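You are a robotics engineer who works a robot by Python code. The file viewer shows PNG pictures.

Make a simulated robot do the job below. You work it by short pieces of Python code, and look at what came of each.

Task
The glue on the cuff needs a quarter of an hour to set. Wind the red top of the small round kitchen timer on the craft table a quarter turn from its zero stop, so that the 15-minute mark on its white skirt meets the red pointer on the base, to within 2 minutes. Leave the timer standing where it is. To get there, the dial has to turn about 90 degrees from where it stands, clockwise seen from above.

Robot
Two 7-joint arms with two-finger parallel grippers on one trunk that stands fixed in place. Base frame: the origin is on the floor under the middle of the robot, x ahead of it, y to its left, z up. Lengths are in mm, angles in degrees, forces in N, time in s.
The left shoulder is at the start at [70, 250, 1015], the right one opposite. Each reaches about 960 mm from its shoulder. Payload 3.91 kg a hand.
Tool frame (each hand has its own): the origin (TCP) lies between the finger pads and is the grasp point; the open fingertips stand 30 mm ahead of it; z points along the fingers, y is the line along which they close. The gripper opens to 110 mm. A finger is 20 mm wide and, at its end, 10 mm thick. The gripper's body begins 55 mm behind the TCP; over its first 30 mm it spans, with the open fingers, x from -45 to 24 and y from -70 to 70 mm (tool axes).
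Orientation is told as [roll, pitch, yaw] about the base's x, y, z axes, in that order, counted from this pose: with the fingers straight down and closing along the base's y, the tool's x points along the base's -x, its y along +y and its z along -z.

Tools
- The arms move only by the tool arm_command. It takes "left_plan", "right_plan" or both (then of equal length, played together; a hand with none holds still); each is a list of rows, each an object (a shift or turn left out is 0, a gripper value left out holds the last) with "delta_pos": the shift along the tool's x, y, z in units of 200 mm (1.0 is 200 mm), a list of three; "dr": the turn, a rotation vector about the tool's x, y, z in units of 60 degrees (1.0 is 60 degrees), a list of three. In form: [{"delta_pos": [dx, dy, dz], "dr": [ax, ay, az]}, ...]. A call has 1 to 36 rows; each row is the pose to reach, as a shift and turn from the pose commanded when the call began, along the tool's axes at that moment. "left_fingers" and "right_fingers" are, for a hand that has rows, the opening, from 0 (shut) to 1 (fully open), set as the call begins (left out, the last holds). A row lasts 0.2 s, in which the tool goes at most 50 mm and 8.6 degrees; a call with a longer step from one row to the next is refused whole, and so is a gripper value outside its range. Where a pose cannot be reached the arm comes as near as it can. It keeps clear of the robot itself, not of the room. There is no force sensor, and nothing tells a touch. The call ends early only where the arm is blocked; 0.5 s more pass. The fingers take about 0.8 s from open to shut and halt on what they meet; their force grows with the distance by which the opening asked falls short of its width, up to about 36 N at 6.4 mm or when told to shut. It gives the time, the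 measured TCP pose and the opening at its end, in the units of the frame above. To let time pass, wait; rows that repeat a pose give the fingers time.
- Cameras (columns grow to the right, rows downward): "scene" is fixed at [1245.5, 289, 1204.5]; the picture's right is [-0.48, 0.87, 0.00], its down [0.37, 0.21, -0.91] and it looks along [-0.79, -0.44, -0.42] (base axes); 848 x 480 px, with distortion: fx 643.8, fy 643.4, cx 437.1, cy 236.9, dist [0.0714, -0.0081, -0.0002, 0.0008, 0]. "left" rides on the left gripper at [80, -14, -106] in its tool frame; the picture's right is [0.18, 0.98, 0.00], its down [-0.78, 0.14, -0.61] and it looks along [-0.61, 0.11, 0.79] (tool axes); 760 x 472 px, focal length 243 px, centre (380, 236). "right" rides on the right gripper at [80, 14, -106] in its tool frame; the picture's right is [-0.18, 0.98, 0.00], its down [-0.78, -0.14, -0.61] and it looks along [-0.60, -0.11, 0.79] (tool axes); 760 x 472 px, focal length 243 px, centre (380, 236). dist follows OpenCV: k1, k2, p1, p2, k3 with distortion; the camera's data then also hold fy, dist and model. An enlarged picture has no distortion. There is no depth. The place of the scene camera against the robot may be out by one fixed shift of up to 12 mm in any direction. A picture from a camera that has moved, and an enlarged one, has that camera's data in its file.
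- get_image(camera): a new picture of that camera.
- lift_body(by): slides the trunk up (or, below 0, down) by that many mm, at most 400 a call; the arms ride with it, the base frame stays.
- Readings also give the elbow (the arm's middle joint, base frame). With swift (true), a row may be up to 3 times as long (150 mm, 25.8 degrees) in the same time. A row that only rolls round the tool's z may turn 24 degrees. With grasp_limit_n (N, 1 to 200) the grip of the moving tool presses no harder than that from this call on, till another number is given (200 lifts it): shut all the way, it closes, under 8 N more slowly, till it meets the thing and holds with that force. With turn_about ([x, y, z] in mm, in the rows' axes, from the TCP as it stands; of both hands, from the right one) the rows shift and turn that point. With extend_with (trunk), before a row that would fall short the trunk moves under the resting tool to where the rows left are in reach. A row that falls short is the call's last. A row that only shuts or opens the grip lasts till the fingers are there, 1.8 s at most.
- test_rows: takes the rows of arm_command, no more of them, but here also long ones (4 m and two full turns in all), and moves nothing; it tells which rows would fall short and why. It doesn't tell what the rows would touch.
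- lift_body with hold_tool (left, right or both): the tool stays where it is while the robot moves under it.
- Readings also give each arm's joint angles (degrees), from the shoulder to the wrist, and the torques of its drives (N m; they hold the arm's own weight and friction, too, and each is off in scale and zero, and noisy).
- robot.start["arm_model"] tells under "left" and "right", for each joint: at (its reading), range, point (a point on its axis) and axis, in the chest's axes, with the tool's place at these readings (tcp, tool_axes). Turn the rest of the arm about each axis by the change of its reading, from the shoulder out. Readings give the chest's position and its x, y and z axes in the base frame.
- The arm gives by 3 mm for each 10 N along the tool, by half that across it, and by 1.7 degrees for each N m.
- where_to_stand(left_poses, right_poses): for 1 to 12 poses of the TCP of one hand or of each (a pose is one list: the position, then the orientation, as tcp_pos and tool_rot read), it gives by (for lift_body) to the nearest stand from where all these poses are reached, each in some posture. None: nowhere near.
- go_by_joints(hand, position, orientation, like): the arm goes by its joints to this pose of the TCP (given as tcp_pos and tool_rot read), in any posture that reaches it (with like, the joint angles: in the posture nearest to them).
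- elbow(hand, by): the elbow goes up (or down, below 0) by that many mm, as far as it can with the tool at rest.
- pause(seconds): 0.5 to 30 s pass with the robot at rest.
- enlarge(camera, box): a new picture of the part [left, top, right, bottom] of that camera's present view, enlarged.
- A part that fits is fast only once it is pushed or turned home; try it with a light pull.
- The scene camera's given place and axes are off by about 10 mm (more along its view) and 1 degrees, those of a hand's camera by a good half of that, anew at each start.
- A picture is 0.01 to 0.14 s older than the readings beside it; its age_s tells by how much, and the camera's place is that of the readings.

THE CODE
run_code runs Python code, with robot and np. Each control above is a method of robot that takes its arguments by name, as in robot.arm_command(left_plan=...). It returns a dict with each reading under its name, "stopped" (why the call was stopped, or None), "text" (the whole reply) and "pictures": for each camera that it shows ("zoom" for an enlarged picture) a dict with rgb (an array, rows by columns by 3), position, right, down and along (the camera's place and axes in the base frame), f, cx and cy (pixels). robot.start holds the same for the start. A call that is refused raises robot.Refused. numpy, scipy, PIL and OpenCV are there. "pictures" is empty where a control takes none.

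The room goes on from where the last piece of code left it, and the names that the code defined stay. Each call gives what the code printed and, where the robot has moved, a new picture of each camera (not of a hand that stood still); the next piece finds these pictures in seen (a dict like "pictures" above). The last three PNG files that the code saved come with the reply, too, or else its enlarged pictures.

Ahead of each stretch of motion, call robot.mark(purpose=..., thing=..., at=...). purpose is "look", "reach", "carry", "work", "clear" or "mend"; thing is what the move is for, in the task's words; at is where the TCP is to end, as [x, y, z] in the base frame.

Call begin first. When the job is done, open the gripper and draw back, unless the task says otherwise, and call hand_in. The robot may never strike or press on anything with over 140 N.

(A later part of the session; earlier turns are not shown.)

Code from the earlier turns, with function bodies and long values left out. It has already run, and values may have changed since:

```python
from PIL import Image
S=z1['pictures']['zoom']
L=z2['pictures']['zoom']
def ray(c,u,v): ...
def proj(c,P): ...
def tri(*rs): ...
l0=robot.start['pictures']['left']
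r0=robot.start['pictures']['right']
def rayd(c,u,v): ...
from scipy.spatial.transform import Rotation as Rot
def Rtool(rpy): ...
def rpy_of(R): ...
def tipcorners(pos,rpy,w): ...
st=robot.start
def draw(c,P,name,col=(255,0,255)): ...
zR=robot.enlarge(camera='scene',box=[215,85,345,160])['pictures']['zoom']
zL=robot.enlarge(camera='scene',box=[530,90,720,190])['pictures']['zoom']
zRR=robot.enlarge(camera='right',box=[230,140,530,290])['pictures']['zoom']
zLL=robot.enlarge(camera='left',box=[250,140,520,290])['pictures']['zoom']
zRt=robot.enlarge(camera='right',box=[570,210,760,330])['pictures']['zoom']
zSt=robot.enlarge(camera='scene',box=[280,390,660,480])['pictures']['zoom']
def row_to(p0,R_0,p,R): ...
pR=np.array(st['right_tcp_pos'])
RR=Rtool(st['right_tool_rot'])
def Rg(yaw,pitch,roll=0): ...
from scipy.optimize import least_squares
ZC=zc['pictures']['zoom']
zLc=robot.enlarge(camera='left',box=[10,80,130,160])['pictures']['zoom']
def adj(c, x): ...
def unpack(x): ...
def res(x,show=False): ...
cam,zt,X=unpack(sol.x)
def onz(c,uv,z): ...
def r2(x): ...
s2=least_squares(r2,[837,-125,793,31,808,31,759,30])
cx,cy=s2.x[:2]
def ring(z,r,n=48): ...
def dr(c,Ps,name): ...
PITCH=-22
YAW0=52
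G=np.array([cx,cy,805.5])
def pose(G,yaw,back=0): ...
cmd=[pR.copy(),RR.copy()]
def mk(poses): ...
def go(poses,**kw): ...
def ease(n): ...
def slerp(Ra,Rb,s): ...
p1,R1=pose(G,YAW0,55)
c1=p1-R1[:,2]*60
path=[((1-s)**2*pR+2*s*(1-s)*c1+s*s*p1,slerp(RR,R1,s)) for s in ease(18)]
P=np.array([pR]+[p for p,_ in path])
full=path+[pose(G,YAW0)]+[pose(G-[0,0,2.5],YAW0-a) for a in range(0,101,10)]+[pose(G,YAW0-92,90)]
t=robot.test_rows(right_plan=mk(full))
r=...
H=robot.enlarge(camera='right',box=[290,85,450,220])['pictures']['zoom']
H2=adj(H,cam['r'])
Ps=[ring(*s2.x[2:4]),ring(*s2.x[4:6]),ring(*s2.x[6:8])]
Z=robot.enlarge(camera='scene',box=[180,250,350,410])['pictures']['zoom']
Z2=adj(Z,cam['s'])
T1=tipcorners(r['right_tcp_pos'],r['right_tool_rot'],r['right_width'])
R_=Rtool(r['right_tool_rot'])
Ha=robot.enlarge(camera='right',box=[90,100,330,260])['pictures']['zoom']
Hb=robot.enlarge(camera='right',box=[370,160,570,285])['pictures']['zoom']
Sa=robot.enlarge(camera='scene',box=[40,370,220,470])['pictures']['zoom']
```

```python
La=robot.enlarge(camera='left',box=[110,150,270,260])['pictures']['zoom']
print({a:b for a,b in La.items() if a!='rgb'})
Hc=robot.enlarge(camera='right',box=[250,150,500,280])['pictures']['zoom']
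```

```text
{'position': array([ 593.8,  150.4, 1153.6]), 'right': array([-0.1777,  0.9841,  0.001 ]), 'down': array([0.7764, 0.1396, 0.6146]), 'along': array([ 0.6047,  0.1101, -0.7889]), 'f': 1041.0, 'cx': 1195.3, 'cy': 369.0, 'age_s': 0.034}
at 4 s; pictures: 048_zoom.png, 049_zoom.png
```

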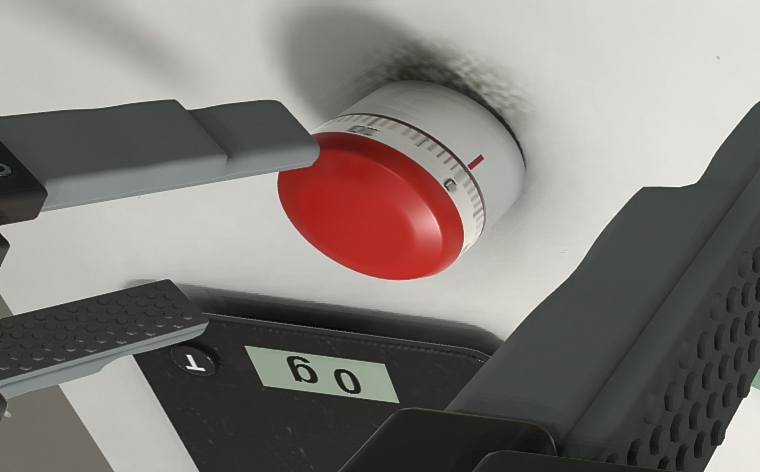

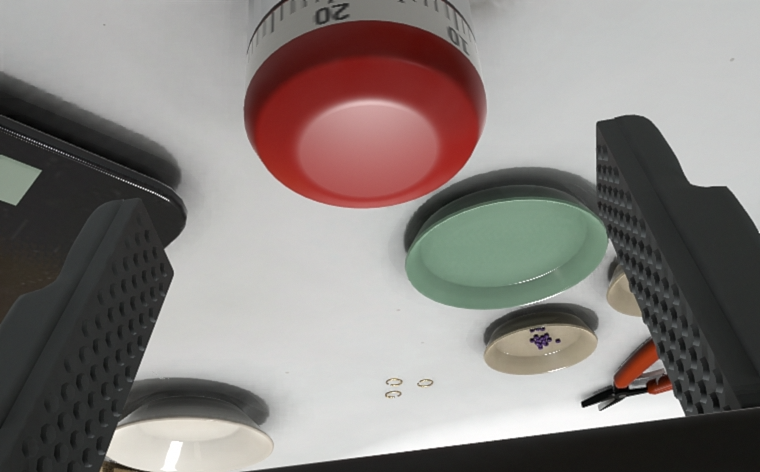

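```python
MOUNT={'r':np.array([80,14,-106.]),'l':np.array([80,-14,-106.])}
def camB(c): return np.stack([c['right'],c['down'],c['along']],1)
MB={'r':RR.T@camB(r0),'l':Rtool(st['left_tool_rot']).T@camB(l0)}
def ortho(B): U,_,V=np.linalg.svd(B);return U@V
# nominal mount axes
for k,sg in (('r',1),('l',-1)):
    al=np.array([-0.6052,-0.1100*sg,0.7884]);rt=np.array([-0.1785*sg,0.9839,0]);MB[k]=ortho(np.stack([rt,np.cross(al,rt),al],1))
def handpose(k,pos,rpy,c):
    Ra=Rtool(rpy);Rb=ortho(camB(c))@MB[k].T;R=slerp(Ra,Rb,.5)
    return (np.array(pos)+c['position']-R@MOUNT[k])/2,R
HP={'r0':handpose('r',st['right_tcp_pos'],st['right_tool_rot'],r0),'l0':handpose('l',st['left_tcp_pos'],st['left_tool_rot'],l0),
    'r1':handpose('r',r['right_tcp_pos'],r['right_tool_rot'],H),'l1':handpose('l',r['left_tcp_pos'],r['left_tool_rot'],La)}
hk=list(HP)
def tip(i,w): return np.array([(-10,10)[(i//2)%2],(-1,1)[i//4]*(w/2+10*(i%2)),30])
known=[('s',zR,'r0',tip(0,110),(202,320)),('s',zR,'r0',tip(2,110),(260,300)),('s',zR,'r0',tip(4,110),(565,387)),
 ('s',zL,'l0',tip(0,110),(120,266)),('s',zL,'l0',tip(2,110),(151,242)),('s',zL,'l0',tip(4,110),(682,350)),
 ('r0',zRR,'r0',tip(0,110),(160,272)),('r0',zRR,'r0',tip(2,110),(128,211)),('r0',zRR,'r0',tip(4,110),(589,207)),('r0',zRR,'r0',tip(6,110),(592,133)),
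 ('l0',zLL,'l0',tip(0,110),(132,202)),('l0',zLL,'l0',tip(2,110),(129,121)),('l0',zLL,'l0',tip(4,110),(590,271)),('l0',zLL,'l0',tip(6,110),(621,202)),
 ('r1',Hc,'r1',tip(0,90),(174,272)),('r1',Hc,'r1',tip(2,90),(139,198)),('r1',Hc,'r1',tip(6,90),(597,123)),
 ('s',Z,'r1',tip(0,90),(294,192)),('s',Z,'r1',tip(4,90),(564,139)),
 ('l1',La,'r1',tip(0,90),(209,321)),('l1',La,'r1',tip(2,90),(171,280))]
Ha_,Hb_,Sa_=Ha,Hb,Sa
pts={'ptop':([('s',S,(553,232)),('l0',L,(469,256)),('l1',La,(471,168))],None),
 'pbot':([('s',S,(555,266)),('l0',L,(484,243)),('l1',La,(482,157))],None),
 'zero':([('s',S,(546,187)),('l0',L,(444,277)),('l1',La,(450,185))],None),
 'corner':([('s',ZC,(387,100)),('r0',zRR,(467,349)),('l0',zLc,(138,138))],0),
 'sp1':([('s',zSt,(267,274)),('r0',zRt,(247,145)),('l0',zLL,(55,91)),('l1',La,(718,57)),('r1',Hc,(731,60))],0),
 'sp2':([('s',zSt,(392,387)),('r0',zRt,(432,182))],0),
 'sp3':([('s',S,(110,407)),('s',Sa,(754,170)),('r1',H,(80,211)),('r1',Ha,(599,134))],0),
 'd1':([('s',Sa,(352,161)),('r1',Ha,(327,194)),('l1',La,(244,346))],None),
 'd2':([('s',Sa,(550,258)),('r1',Ha,(539,276)),('l1',La,(384,363))],None),
 'd3':([('s',Sa,(447,332)),('r1',Ha,(516,310)),('l1',La,(400,403))],None),
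 'd4':([('s',Sa,(248,229)),('r1',Ha,(312,239)),('l1',La,(264,386))],None),
 'purple':([('l0',zLL,(228,328)),('r0',zRt,(346,369)),('r1',Hb,(222,338))],3),
 'green':([('l0',zLL,(222,242)),('r0',zRt,(417,267))],3),
 'plier':([('l0',zLL,(355,387)),('r0',zRt,(527,399)),('r1',Hb,(273,417))],4),
 'ringA':([('r0',zRt,(247,457)),('r1',Hb,(77,390))],0.7),
 'tw':([('l0',zLL,(478,185)),('r1',Hb,(694,301))],2),
}
names=list(pts)
rings={'skb':[('s',S,[(296,266),(320,286),(381,299),(424,297),(454,291),(516,265),(550,229)]),('l0',L,[(310,195),(350,193),(400,208),(440,232),(467,258),(484,295),(487,320)]),('r1',H,[(258,219),(274,198),(309,171),(341,161),(373,157),(418,163),(458,181),(484,202)])],
 'redb':[('s',S,[(290,215),(320,235),(380,248),(440,241),(500,216),(540,181)]),('l0',L,[(280,215),(310,212),(360,223),(410,252),(445,291),(461,335)]),('r1',H,[(260,260),(300,225),(340,211),(380,206),(420,210),(460,224),(495,250)])],
 'foot':[('s',S,[(320,388),(360,411),(420,418),(480,406),(530,379),(562,342)]),('l0',L,[(500,191),(520,214),(533,240)])]}
X0=np.array([tri(*[ray(c,*uv) for _,c,uv in pts[n][0]])[0] for n in names])
def unpack(x):
    cam={'s':x[0:6],'l':x[6:12],'r':x[12:18]};hp={}
    for i,k in enumerate(hk):
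        d=x[18+6*i:24+6*i];hp[k]=(HP[k][0]+d[:3],Rot.from_rotvec(d[3:],degrees=True).as_matrix()@HP[k][1])
    o=18+6*len(hk)
    return cam,hp,x[o],x[o+1:o+9],x[o+9],x[o+10:].reshape(-1,3)
def handcam(k,c,p,R,cam):
    d=dict(c);d['position']=p+R@MOUNT[k];d['right'],d['down'],d['along']=(R@MB[k]).T
    return adj(d,cam[k])
def getc(k,c,cam,hp):
    return adj(c,cam['s']) if k=='s' else handcam(k[0],c,*hp[k],cam)
def res(x,show=False):
    cam,hp,zt,tm,dz,X=unpack(x);r=[]
    r+=list(cam['s']/np.array([8,8,12,.8,.8,.8]))
    for k in 'lr': r+=list(cam[k]/np.array([4,4,7,.5,.5,.5]))
    r+=list(x[18:18+6*len(hk)]/np.tile([.8,.8,.8,.12,.12,.12],len(hk)));r.append(dz/1.0)
    for k,c,h,P,uv in known:
        P=hp[h][0]+hp[h][1]@(P+[0,0,dz])
        c2=getc(k,c,cam,hp);dist=np.linalg.norm(P-c2['position'])
        e=(proj(c2,P)[0]-uv)*dist/c['f'];r+=list(e/0.7)
        if show:print(k,h,e.round(1))
    for n,P in zip(names,X):
        for k,c,uv in pts[n][0]:
            c2=getc(k,c,cam,hp);dist=np.linalg.norm(P-c2['position'])
            e=(proj(c2,P)[0]-uv)*dist/c['f'];sg=max(0.4,1.2*dist/c['f']);r+=list(e/sg)
            if show:print(n,k,e.round(1),P.round(1))
        if pts[n][1] is not None: r.append((P[2]-zt-pts[n][1])/(0.3 if pts[n][1]==0 else 2))
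    for i,kk in enumerate(rings):
        for k,c,uvs in rings[kk]:
            c2=getc(k,c,cam,hp);es=[]
            for uv in uvs:
                P=onz(c2,uv,tm[2+2*i]);es.append(np.hypot(*(P[:2]-tm[:2]))-tm[3+2*i])
            r+=list(np.array(es)/0.6)
            if show:print(kk,k,np.round(es,1))
    return np.array(r)
x0=np.r_[np.zeros(18+6*len(hk)),758,s2.x,0,X0.ravel()]
sol=least_squares(res,x0,loss='soft_l1')
cam,hp,zt,tm,dz,X=unpack(sol.x);res(sol.x,True);print({k:v.round(2) for k,v in cam.items()},zt,tm.round(1),dz,sol.cost)
print(sol.x[18:42].reshape(4,6).round(2));print({k:hp[k][0].round(1) for k in hp})
C=np.linalg.inv(sol.jac.T@sol.jac);print(np.sqrt(np.diag(C))[42:52].round(1))
```

```text
s r0 [0.  0.2]
s r0 [0.5 0. ]
s r0 [-1.  -0.2]
s l0 [-0. -0.]
s l0 [ 0.5 -0.3]
s l0 [-0.2 -0.2]
r0 r0 [0.2 0.4]
r0 r0 [ 0.1 -0.4]
r0 r0 [-1.4  0.3]
r0 r0 [-1.5  0. ]
l0 l0 [ 0.4 -0.1]
l0 l0 [ 0.3 -0. ]
l0 l0 [-0.5 -0. ]
l0 l0 [-0.1 -0.2]
r1 r1 [0.3 0.5]
r1 r1 [ 0.1 -0.3]
r1 r1 [-1.7 -0.3]
s r1 [ 0.2 -0.2]
s r1 [ 0.6 -0.2]
l1 r1 [1.1 0.5]
l1 r1 [-0.8 -1.2]
ptop s [0.1 0.1] [826.3 -96.  794.5]
ptop l0 [0.2 0.1] [826.3 -96.  794.5]
ptop l1 [-0.5 -0.1] [826.3 -96.  794.5]
pbot s [-0.2 -0.1] [826.6 -96.6 784.8]
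pbot l0 [ 0.1 -0. ] [826.6 -96.6 784.8]
pbot l1 [ 0.1 -0.1] [826.6 -96.6 784.8]
zero s [-0.1 -0.1] [826.7 -96.4 807.6]
zero l0 [0.3 0. ] [826.7 -96.4 807.6]
zero l1 [-0.2 -0.1] [826.7 -96.4 807.6]
corner s [-0.5 -0.2] [ 748.8 -349.5  760.8]
corner r0 [0.7 2.2] [ 748.8 -349.5  760.8]
corner l0 [ 0.  -0.2] [ 748.8 -349.5  760.8]
sp1 s [-0.2  0.3] [780.2 -10.8 761. ]
sp1 r0 [-0.1 -0. ] [780.2 -10.8 761. ]
sp1 l0 [ 0.2 -0.5] [780.2 -10.8 761. ]
sp1 l1 [-0.1  0.3] [780.2 -10.8 761. ]
sp1 r1 [ 0.2 -0. ] [780.2 -10.8 761. ]
sp2 s [-0.2 -0. ] [817.2  75.6 760.9]
sp2 r0 [0.2 0. ] [817.2  75.6 760.9]
sp3 s [0.1 0.1] [ 896.  -175.1  760.9]
sp3 s [ 0. -0.] [ 896.  -175.1  760.9]
sp3 r1 [-0.  0.] [ 896.  -175.1  760.9]
sp3 r1 [-0.1 -0. ] [ 896.  -175.1  760.9]
d1 s [-0.1 -0.1] [ 948.8 -230.2  779.3]
d1 r1 [-0.  0.] [ 948.8 -230.2  779.3]
d1 l1 [ 0.2 -0.2] [ 948.8 -230.2  779.3]
d2 s [-0.  -0.1] [ 948.6 -170.3  779.1]
d2 r1 [ 0.  -0.2] [ 948.6 -170.3  779.1]
d2 l1 [0.3 0.4] [ 948.6 -170.3  779.1]
d3 s [0.2 0. ] [ 972.6 -169.9  779.3]
d3 r1 [-0.4  0. ] [ 972.6 -169.9  779.3]
d3 l1 [0.2 0.2] [ 972.6 -169.9  779.3]
d4 s [-0.1 -0. ] [ 972.7 -230.1  779.3]
d4 r1 [ 0.1 -0. ] [ 972.7 -230.1  779.3]
d4 l1 [-0.  -0.1] [ 972.7 -230.1  779.3]
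purple l0 [ 0.  -0.1] [946.9 100.6 764.8]
purple r0 [ 0.2 -0.1] [946.9 100.6 764.8]
purple r1 [-0.2 -0.1] [946.9 100.6 764.8]
green l0 [0.1 0.1] [869.2  92.7 764.9]
green r0 [-0.1 -0.1] [869.2  92.7 764.9]
plier l0 [ 0.  -0.1] [992.1 205.5 765.1]
plier r0 [-0.  -0.1] [992.1 205.5 765.1]
plier r1 [-0.   0.1] [992.1 205.5 765.1]
ringA r0 [-0.4  0.2] [1033.7   94.6  760.5]
ringA r1 [0.3 0.2] [1033.7   94.6  760.5]
tw l0 [ 0.1 -0.1] [795.4 253.7 764.7]
tw r1 [-0.1 -0.1] [795.4 253.7 764.7]
skb s [ 0.3  0.2 -0.4 -0.4 -0.3  0.4  0.4]
skb l0 [-0.2 -0.3 -0.1  0.6  1.2  0.3  0.3]
skb r1 [-0.4 -0.2  0.4  0.2  0.2 -0.3 -0.8 -0.9]
redb s [-0.  -0.5 -0.  -0.2 -0.6 -0.1]
redb l0 [-0.1  0.   0.5  0.6  0.1 -0. ]
redb r1 [-0.   0.4  0.3  0.2  0.  -0.2 -0.3]
foot s [ 0.3  0.   0.2  0.2 -0.1  0.2]
foot l0 [-0.2 -0.2 -0.5]
{'s': array([10.31,  4.75,  5.68, -0.18, -0.56,  0.06]), 'l': array([-1.06,  2.09, -0.25, -0.07, -0.64, -0.08]), 'r': array([ 5.47, -0.96,  5.47, -0.57,  0.29,  0.22])} 760.9015035791012 [ 839.4 -124.5  796.3   30.7  810.9   30.7  762.5   30.4] -0.6890274375421205 31.500632346804686
[[ 0.45  0.66  0.58 -0.01 -0.06  0.04]
 [ 0.29  0.07 -0.1  -0.02 -0.01 -0.03]
 [-1.41 -0.39 -0.48 -0.01  0.05 -0.02]
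 [ 0.07 -0.3   0.09  0.01 -0.    0.04]]
{'r0': array([ 536.7, -376.7,  948.3]), 'l0': array([ 673.3,  163.2, 1048.6]), 'r1': array([ 818.5, -147.6,  880.2]), 'l1': array([ 673.1,  164.2, 1048.1])}
[1.4 1.1 0.7 1.5 0.5 1.5 0.4 1.6 0.7 1.2]
at 4 s; pictures: none, as the robot has not moved
```

```python
cx,cy=tm[:2]
G=np.array([841.7,-125.7,806.8])
p2,R2=pose(G,YAW0);pa=cmd[0].copy()
robot.mark(purpose='reach',thing='red top of the kitchen timer',at=[float(x) for x in p2])
r2_=go([(pa+(p2-pa)*s,R2) for s in ease(6)],right_fingers=0.74)
def look(rr,boxH=(260,130,500,300),boxS=(215,300,335,420)):
    Hh=robot.enlarge(camera='right',box=list(boxH))['pictures']['zoom']
    Ss=robot.enlarge(camera='scene',box=list(boxS))['pictures']['zoom']
    p,R=handpose('r',rr['right_tcp_pos'],rr['right_tool_rot'],Hh)
    return handcam('r',Hh,p,R,cam),adj(Ss,cam['s']),p,R
H3,S3,p,R=look(r2_)
Ps=[ring(*tm[2:4]),ring(*tm[4:6]),ring(*tm[6:8])]
print(p,p+R[:,2]*24)
dr(H3,Ps,'a.png');dr(S3,Ps+[tipcorners(p,rpy_of(R),r2_['right_width'])],'b.png')
L3=robot.enlarge(camera='left',box=[130,140,260,240])['pictures']['zoom'];Image.fromarray(L3['rgb']).save('c.png')
```

```text
clock: 6.1
left_tcp_pos: [672.4, 164.6, 1048.5]
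left_tool_rot: [0.2, 0.1, 0.0]
left_width: 109.9
left_joint angles: [99.2, 25.5, -70.3, 73.0, 91.2, -115.0, 49.1]
left_joint torques: [38.67, -1.34, 6.06, 2.16, -0.03, -0.04, -0.33]
left_elbow: [430.5, 405.5, 1086.2]
right_tcp_pos: [834.4, -132.2, 831.6]
right_tool_rot: [-0.2, -22.1, 52.1]
right_width: 81.0
right_joint angles: [81.7, 17.3, -70.7, 49.0, 81.1, -76.6, -23.2]
right_joint torques: [43.01, -1.04, 7.64, 2.18, 0.03, 0.47, -0.01]
right_elbow: [453.5, -350.0, 969.0]
right joints allow a turn about the tool's z of: [200.0, -140.0]
trunk travel left (down, up): [-455.0, 485.0]
chest position: [5.7, 0.6, 1018.9]
chest axes: [[1.0, 0.0, -0.0051], [0.0, 1.0, -0.0001], [0.0051, 0.0001, 1.0]]
cmd [ 836.2 -132.8  829.1] [ -0. -22.  52.]
[ 833.83480227 -131.12946415  831.57900004] [ 839.44654268 -124.07494048  809.33620198]
at 6 s; pictures: scene, right, a.png, b.png, c.png
```

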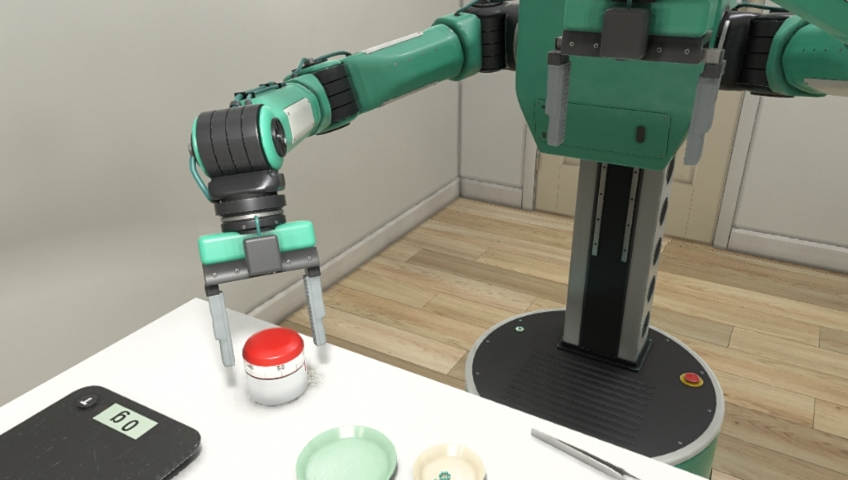

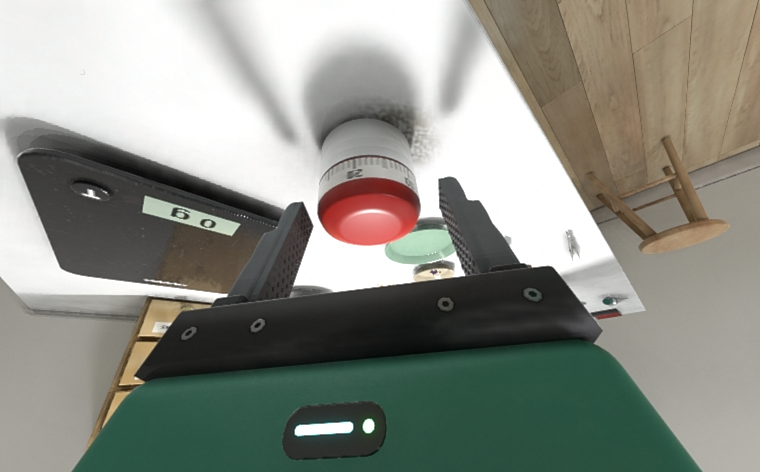

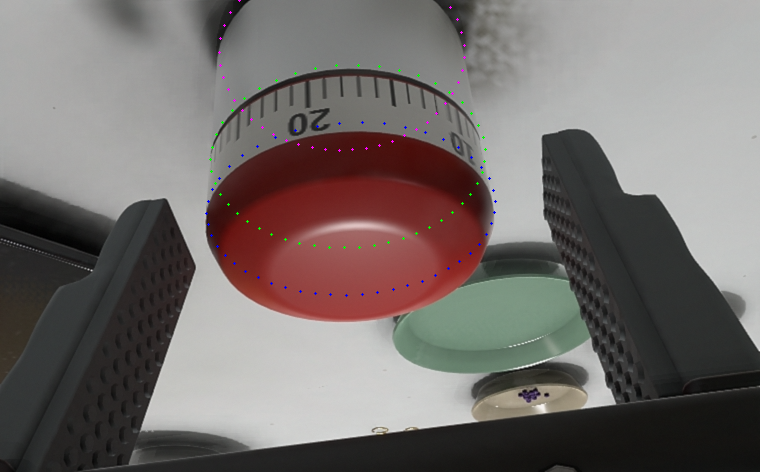

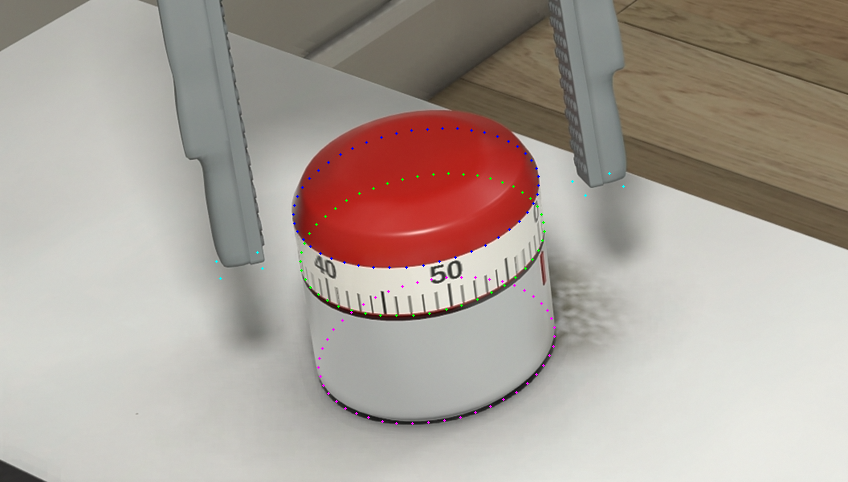

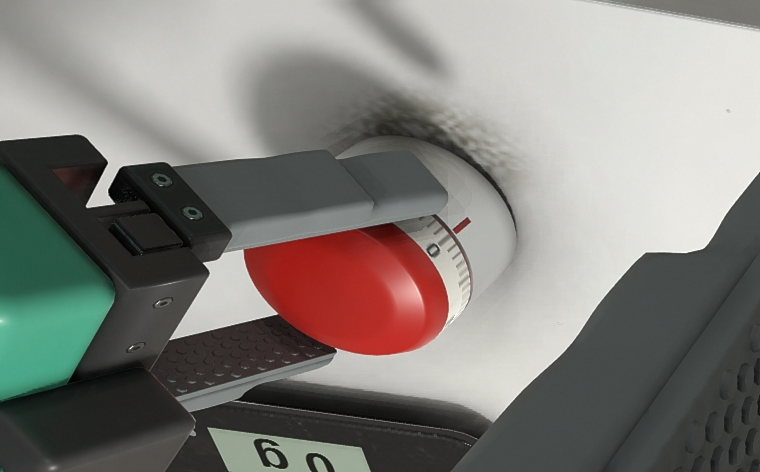

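```python
G=G+np.array([0.4,0.4,-1.3])
robot.mark(purpose='reach',thing='red top of the kitchen timer',at=[float(x) for x in pose(G,YAW0)[0]])
r3=go([pose(G,YAW0)],right_fingers=0.0,grasp_limit_n=26)
if 55<r3['right_width']<66:
    Gp=G-[0,0,2.2]
    robot.mark(purpose='work',thing='red top of the kitchen timer',at=[float(x) for x in pose(Gp,YAW0-28)[0]])
    r4=go([pose(Gp,YAW0)]+[pose(Gp,YAW0-28*s) for s in ease(7)])
    H4,S4,p,R=look(r4,boxH=(260,100,500,270))
    print(p+R[:,2]*24)
    dr(H4,Ps,'a.png');dr(S4,Ps,'b.png')
    L4=robot.enlarge(camera='left',box=[145,140,245,230])['pictures']['zoom'];Image.fromarray(L4['rgb']).save('c.png')
```

```text
clock: 7.0
left_tcp_pos: [672.3, 164.7, 1048.5]
left_tool_rot: [0.2, 0.1, 0.0]
left_width: 109.9
left_joint angles: [99.2, 25.5, -70.3, 73.0, 91.1, -115.0, 49.1]
left_joint torques: [37.38, -1.69, 6.9, 1.14, 0.01, -0.09, -0.32]
left_elbow: [430.5, 405.5, 1086.2]
right_tcp_pos: [834.1, -131.7, 830.3]
right_tool_rot: [-0.2, -21.7, 52.1]
right_width: 61.1
right_joint angles: [81.7, 17.0, -70.7, 48.5, 81.1, -76.7, -23.5]
right_joint torques: [43.6, -1.64, 7.55, 2.19, 0.17, 0.29, 0.01]
right_elbow: [453.8, -349.8, 970.1]
right joints allow a turn about the tool's z of: [200.0, -140.0]
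trunk travel left (down, up): [-455.0, 485.0]
chest position: [5.6, 0.6, 1018.9]
chest axes: [[1.0, 0.0, -0.005], [0.0, 1.0, -0.0001], [0.005, 0.0001, 1.0]]
cmd [ 836.6 -132.4  827.8] [ -0. -22.  52.]
clock: 9.0
left_tcp_pos: [672.1, 164.7, 1048.6]
left_tool_rot: [0.2, 0.1, 0.0]
left_width: 109.9
left_joint angles: [99.3, 25.4, -70.0, 72.7, 91.0, -115.3, 49.0]
left_joint torques: [37.97, -0.82, 5.53, 0.26, -0.13, 0.01, -0.35]
left_elbow: [435.0, 404.2, 1085.2]
right_tcp_pos: [832.7, -128.7, 830.0]
right_tool_rot: [-0.2, -22.0, 24.1]
right_width: 60.7
right_joint angles: [82.7, 18.3, -75.3, 55.8, 72.3, -74.6, 12.3]
right_joint torques: [37.54, -0.62, 6.9, 1.66, 0.14, 0.12, -0.04]
right_elbow: [455.1, -357.3, 974.8]
right joints allow a turn about the tool's z of: [160.0, -180.0]
trunk travel left (down, up): [-455.0, 485.0]
chest position: [6.0, -1.1, 1015.8]
chest axes: [[1.0, -0.0001, -0.0046], [0.0001, 1.0, -0.0002], [0.0046, 0.0002, 1.0]]
cmd [ 833.9 -129.   825.6] [  0. -22.  24.]
[ 840.0614735  -124.20366441  807.91991344]
at 9 s; pictures: scene, right, a.png, b.png, c.png
```

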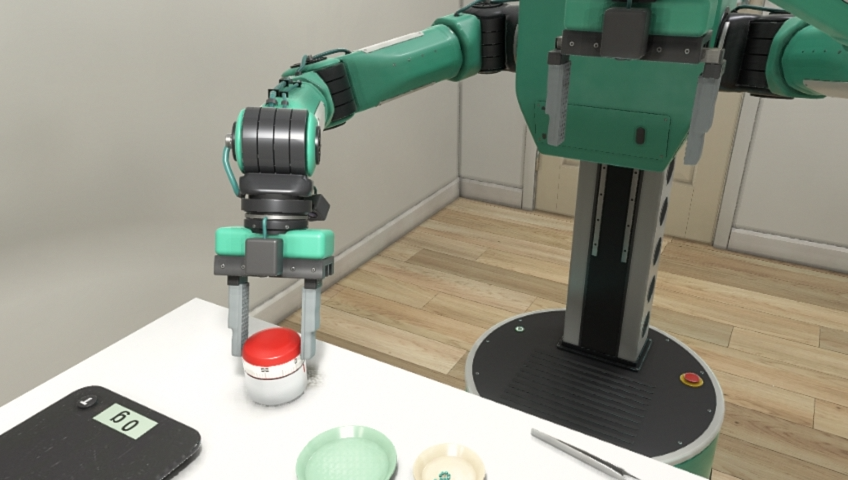

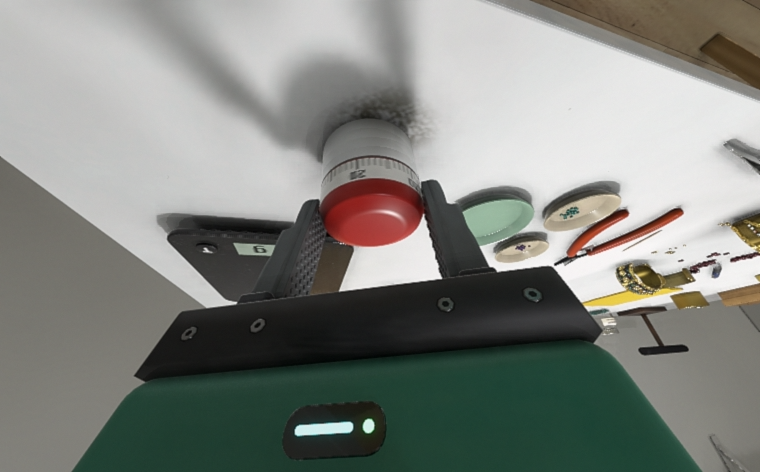

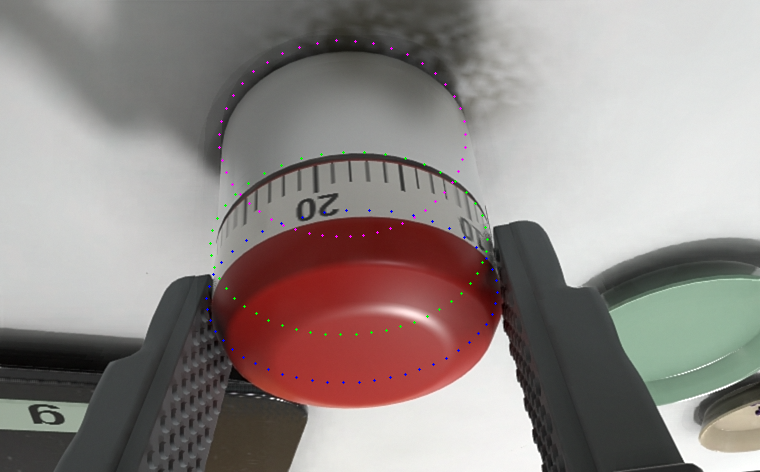

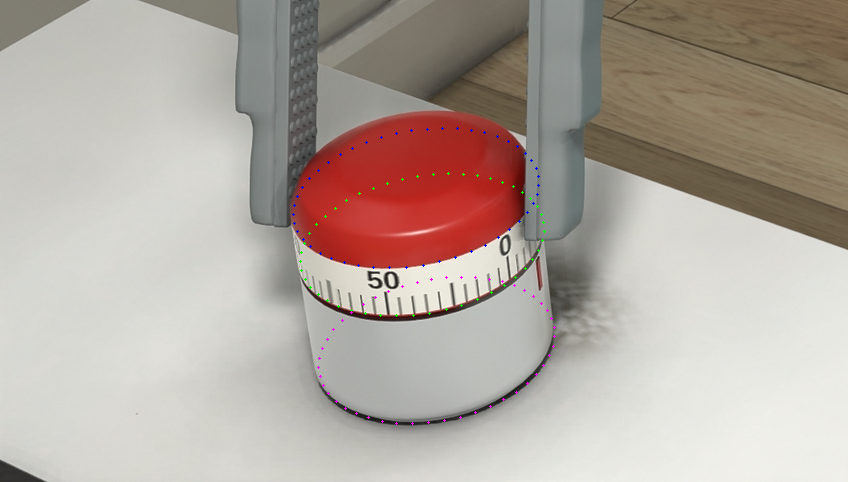

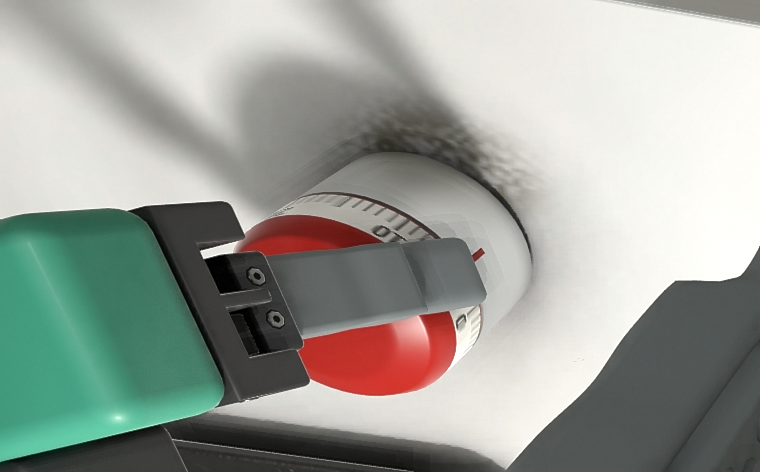

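```python
def az(c,uv,rad=30.8,ctr=None):
    ctr=tm[:2] if ctr is None else ctr
    p,d=ray(c,*uv);q=p[:2]-ctr;a=d[:2]@d[:2];b=q@d[:2];cc=q@q-rad**2
    t=(-b-np.sqrt(max(b*b-a*cc,0)))/a;P=p+t*d
    return round(float(np.degrees(np.arctan2(*(P[:2]-ctr)[::-1]))),1),round(float(P[2]),1)
def redblob(c,box):
    im=c['rgb'].astype(int);x0,y0,x1,y1=box;s=im[y0:y1,x0:x1]
    m=(s[...,0]-s[...,1]>50);ys,xs=np.nonzero(m);return (xs.mean()+x0,ys.mean()+y0)
for c,box in ((S3,(535,252,552,290)),(S4,(532,258,548,295))):
    uv=redblob(c,box);print('pointer',np.round(uv,1),az(c,uv))
print('before 50',az(S3,(451,297)),'55',az(S3,(508,270)))
print('after 50',az(S4,(388,304)),'55',az(S4,(453,294)),'0',az(S4,(509,269)))
Sb=robot.enlarge(camera='scene',box=[235,345,325,405])
```

```text
pointer [541.9 263.3] (115.2, 791.0)
pointer [538.6 273.7] (109.5, 790.0)
before 50 (55.6, 799.6) 55 (86.0, 799.8)
after 50 (27.1, 799.9) 55 (56.7, 800.3) 0 (86.7, 799.9)
at 9 s; pictures: 061_zoom.png
```

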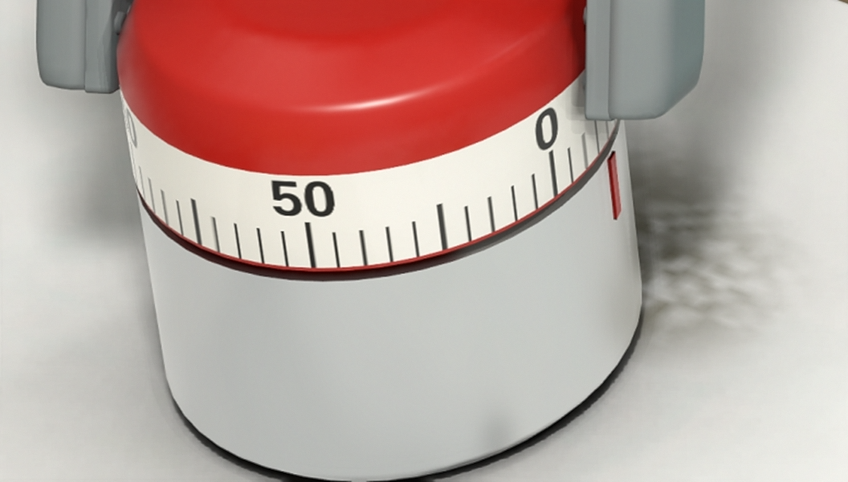

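```python
Gp=G-[0,0,4.0]
robot.mark(purpose='work',thing='red top of the kitchen timer',at=[float(x) for x in pose(Gp,YAW0-63)[0]])
r5=go([pose(Gp,YAW0-28)]+[pose(Gp,YAW0-28-35*s) for s in ease(8)])
H5,S5,p,R=look(r5,boxH=(260,100,500,270))
print(p+R[:,2]*24)
dr(H5,Ps,'a.png');dr(S5,Ps,'b.png')
L5=robot.enlarge(camera='left',box=[145,140,245,230])['pictures']['zoom'];Image.fromarray(L5['rgb']).save('c.png')
```

```text
clock: 11.0
left_tcp_pos: [672.0, 164.9, 1048.8]
left_tool_rot: [0.2, 0.1, 0.0]
left_width: 109.9
left_joint angles: [99.1, 25.4, -70.0, 72.8, 91.0, -115.2, 49.0]
left_joint torques: [38.95, -1.22, 6.22, 0.85, 0.03, -0.17, -0.35]
left_elbow: [435.8, 406.8, 1083.9]
right_tcp_pos: [832.6, -122.4, 830.1]
right_tool_rot: [-0.3, -22.1, -10.8]
right_width: 60.7
right_joint angles: [83.9, 14.3, -78.3, 55.0, 62.0, -80.7, 51.2]
right_joint torques: [35.81, -0.73, 6.44, 0.71, 0.08, -0.16, 0.03]
right_elbow: [461.9, -330.8, 982.9]
right joints allow a turn about the tool's z of: [130.0, -220.0]
trunk travel left (down, up): [-455.0, 485.0]
chest position: [4.3, 0.8, 1018.3]
chest axes: [[1.0, -0.0001, -0.0043], [0.0001, 1.0, -0.0004], [0.0043, 0.0004, 1.0]]
cmd [ 833.3 -123.6  823.8] [ -0. -22. -11.]
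[ 840.68180552 -123.85360941  807.63529768]
at 11 s; pictures: scene, right, a.png, b.png, c.png
```

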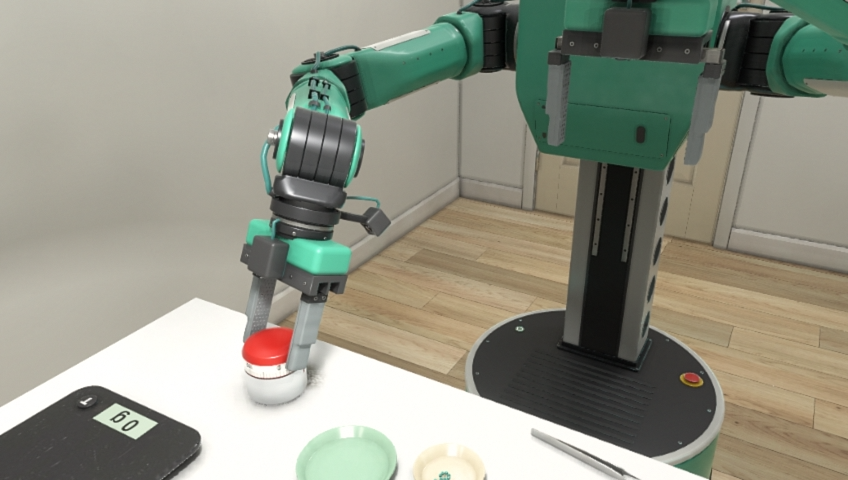

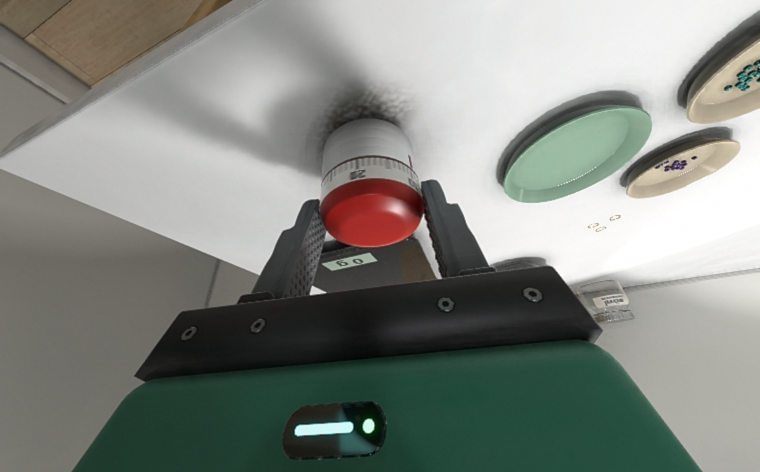

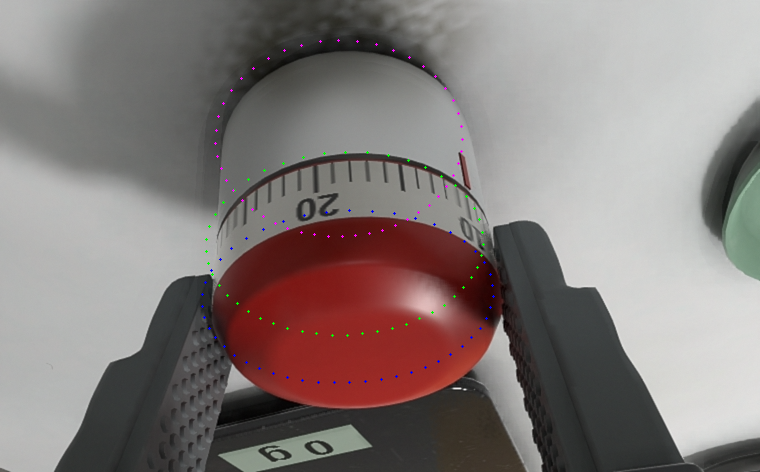

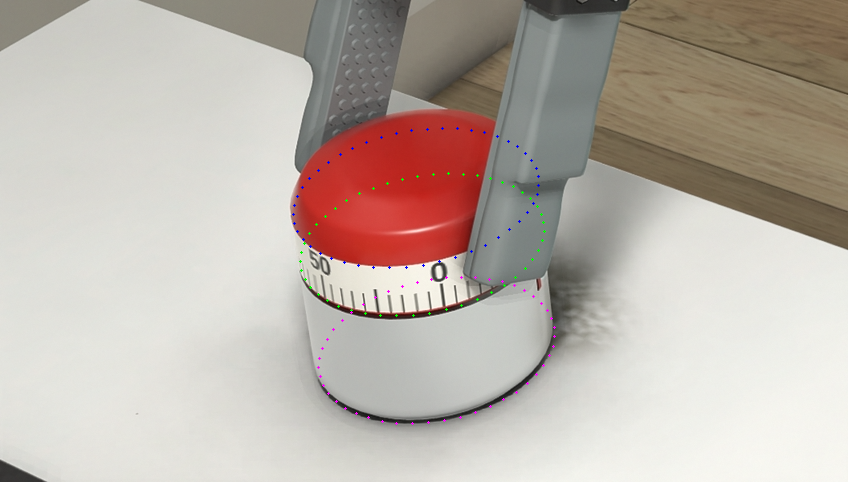

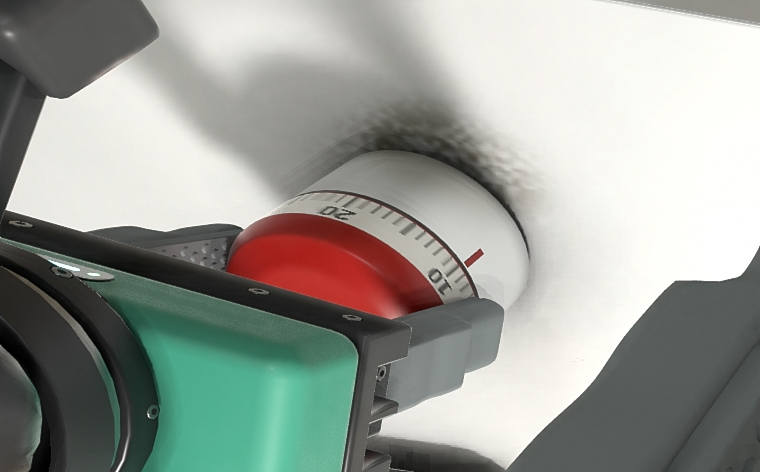

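```python
YE=YAW0-94.5
robot.mark(purpose='work',thing='red top of the kitchen timer',at=[float(x) for x in pose(Gp,YE)[0]])
r6=go([pose(Gp,YAW0-63-31.5*s) for s in ease(8)])
H6,S6,p,R=look(r6,boxH=(310,110,440,210))
print(p+R[:,2]*24)
Image.fromarray(H6['rgb']).save('a.png');dr(S6,Ps,'b.png')
L6=robot.enlarge(camera='left',box=[145,140,245,230])['pictures']['zoom'];Image.fromarray(L6['rgb']).save('c.png')
```

```text
clock: 12.8
left_tcp_pos: [672.0, 165.0, 1048.9]
left_tool_rot: [0.1, 0.1, 0.0]
left_width: 109.9
left_joint angles: [99.2, 25.4, -70.0, 72.7, 91.0, -115.2, 49.0]
left_joint torques: [37.83, -2.02, 5.98, 1.4, 0.02, -0.07, -0.42]
left_elbow: [435.8, 406.8, 1083.9]
right_tcp_pos: [833.4, -117.8, 828.9]
right_tool_rot: [-0.1, -22.0, -42.4]
right_width: 60.7
right_joint angles: [84.8, 6.2, -77.9, 43.5, 56.2, -89.5, 78.1]
right_joint torques: [38.04, -1.91, 5.17, 0.73, 0.03, 0.35, 0.06]
right_elbow: [469.0, -271.5, 986.2]
right joints allow a turn about the tool's z of: [100.0, -250.0]
trunk travel left (down, up): [-455.0, 485.0]
chest position: [4.2, 1.0, 1018.3]
chest axes: [[1.0, -0.0001, -0.0042], [0.0001, 1.0, -0.0006], [0.0042, 0.0006, 1.0]]
cmd [ 835.5 -119.2  823.8] [  0.  -22.  -42.5]
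[ 840.24594022 -123.66293528  807.0436539 ]
at 13 s; pictures: scene, right, a.png, b.png, c.png
```

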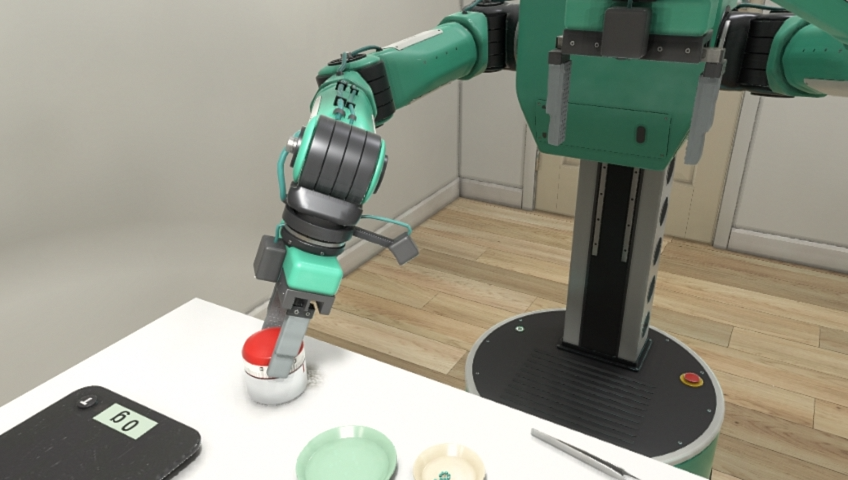

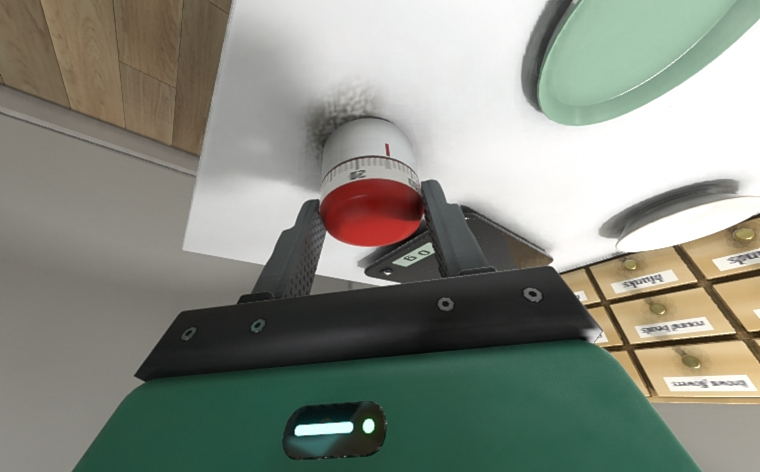

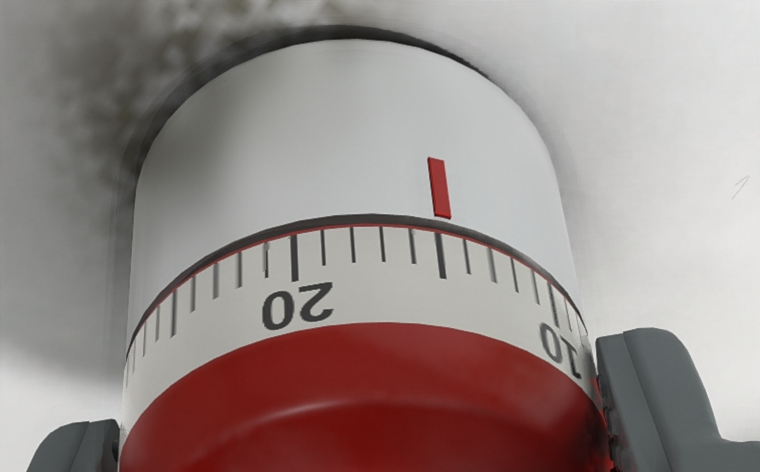

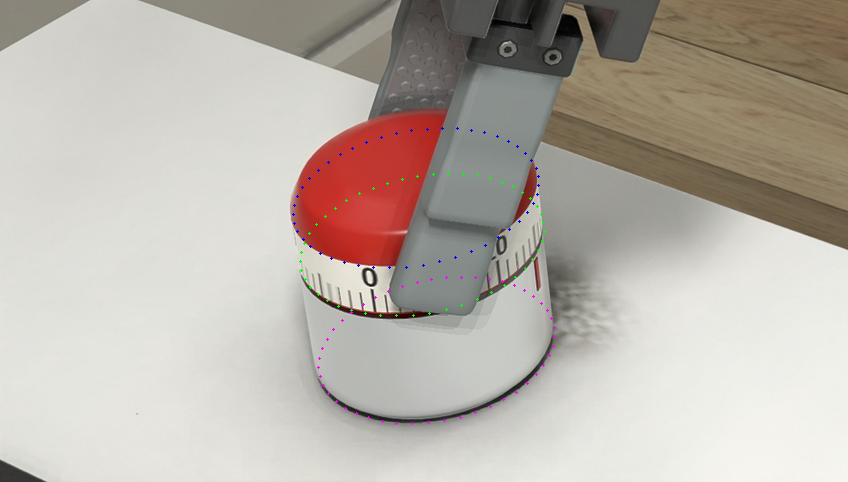

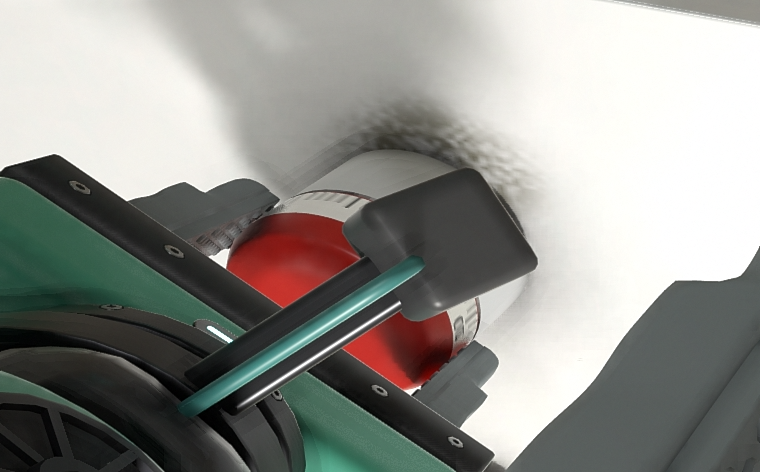

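```python
pe,Re=pose(G-[0,0,1.0],YE)
pend=pe-Re[:,2]*100+np.array([-45,-20,0])
robot.mark(purpose='clear',thing='red top of the kitchen timer',at=[float(x) for x in pend])
c1=pe-Re[:,2]*75
out=[((1-s)**2*pe+2*s*(1-s)*c1+s*s*pend,Re) for s in ease(8)]
t=robot.test_rows(right_plan=mk([(pe,Re)]+out));print(t['text'])
r7=go([(pe,Re)]*2,right_fingers=0.9)
if r7['right_width']>75 and 'every row is in reach' in t['text']:
    r8=go(out)
    robot.enlarge(camera='right',box=[320,70,480,200])
    robot.enlarge(camera='scene',box=[215,310,335,420])
    robot.enlarge(camera='left',box=[145,140,245,230])
```

```text
every row is in reach
clock: 13.6
left_tcp_pos: [672.3, 165.0, 1049.0]
left_tool_rot: [0.1, 0.1, 0.0]
left_width: 109.9
left_joint angles: [99.2, 25.4, -70.0, 72.9, 91.0, -115.2, 49.1]
left_joint torques: [38.11, -1.54, 5.49, 1.41, -0.02, -0.03, -0.33]
left_elbow: [433.8, 404.8, 1085.6]
right_tcp_pos: [833.8, -118.4, 828.3]
right_tool_rot: [-0.2, -22.0, -42.4]
right_width: 98.6
right_joint angles: [84.7, 6.4, -77.9, 44.1, 56.2, -89.8, 78.4]
right_joint torques: [44.8, -1.7, 7.01, 1.5, -0.19, 0.23, -0.06]
right_elbow: [468.8, -274.9, 986.1]
right joints allow a turn about the tool's z of: [100.0, -250.0]
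trunk travel left (down, up): [-455.0, 485.0]
chest position: [5.4, 1.1, 1017.9]
chest axes: [[1.0, 0.0001, -0.0051], [-0.0001, 1.0, -0.0005], [0.0051, 0.0005, 1.0]]
cmd [ 835.5 -119.2  826.8] [  0.  -22.  -42.5]
clock: 15.6
left_tcp_pos: [672.4, 164.8, 1048.7]
left_tool_rot: [0.1, 0.1, 0.0]
left_width: 109.9
left_joint angles: [99.7, 25.3, -70.2, 72.4, 91.3, -115.3, 48.9]
left_joint torques: [38.83, -1.58, 6.82, 0.95, -0.07, -0.07, -0.2]
left_elbow: [434.8, 406.3, 1083.3]
right_tcp_pos: [761.1, -112.7, 921.5]
right_tool_rot: [-0.1, -22.1, -42.4]
right_width: 98.6
right_joint angles: [90.1, 14.9, -75.8, 66.9, 61.4, -103.4, 88.5]
right_joint torques: [41.34, -1.04, 9.15, 0.92, -0.19, -0.06, -0.03]
right_elbow: [461.3, -333.1, 1021.3]
right joints allow a turn about the tool's z of: [90.0, -260.0]
trunk travel left (down, up): [-455.0, 485.0]
chest position: [5.2, 0.1, 1014.5]
chest axes: [[1.0, 0.0, -0.005], [0.0, 1.0, -0.0003], [0.005, 0.0003, 1.0]]
cmd [ 762.9 -113.9  919.5] [  0.  -22.  -42.5]
at 16 s; pictures: scene, right, 075_zoom.png, 076_zoom.png, 077_zoom.png
```

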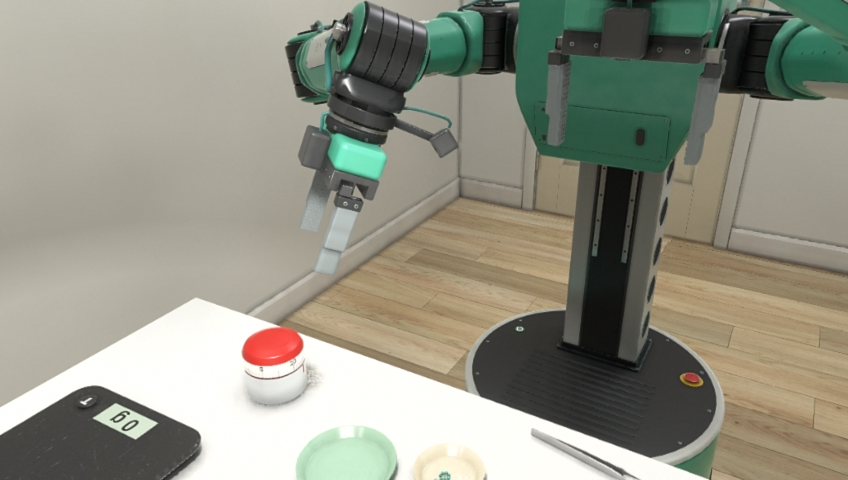

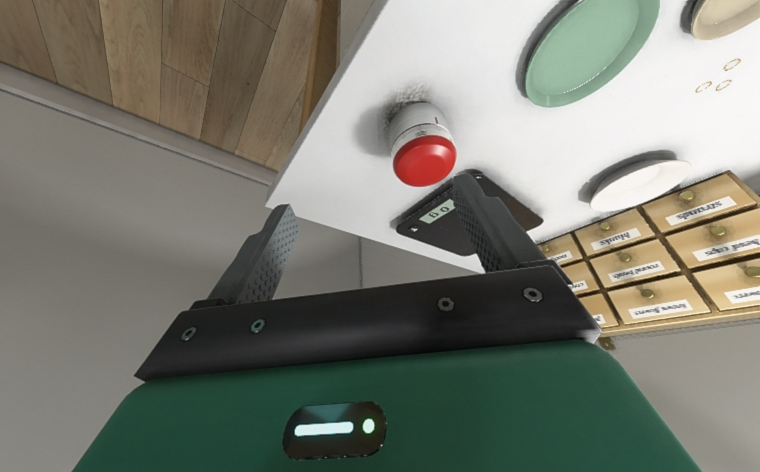

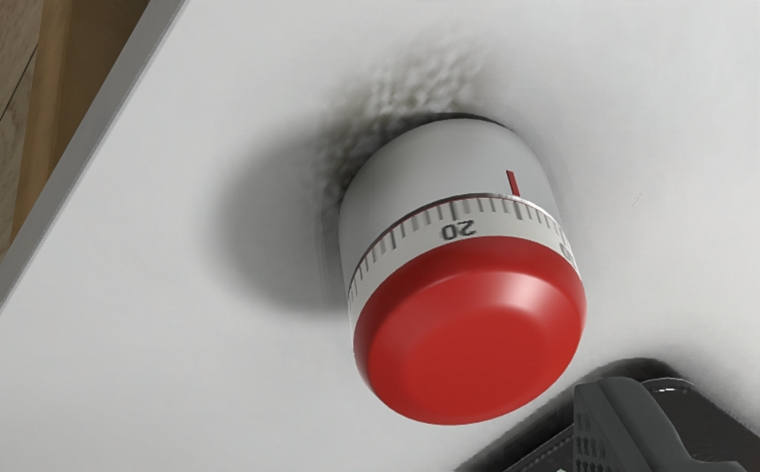

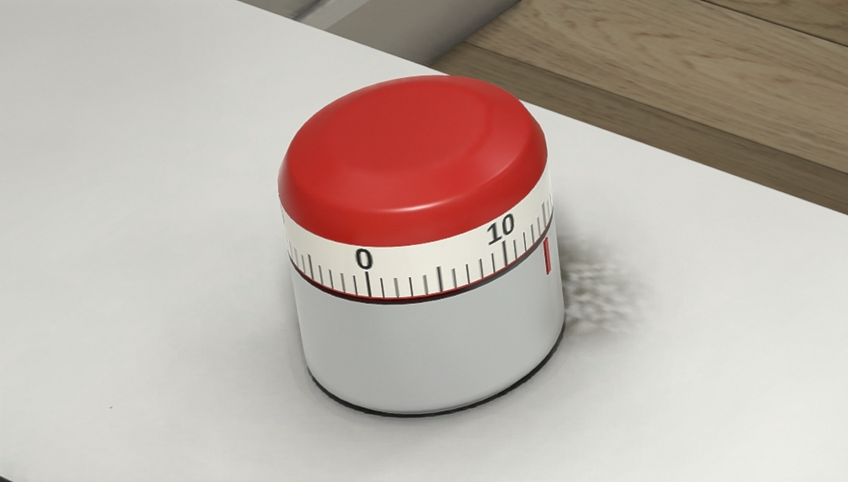

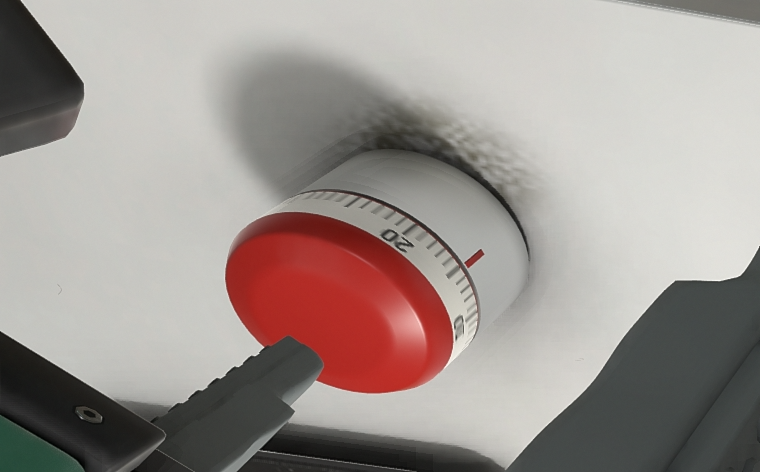

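Request:
hand_in()

```text
Handed in.
```

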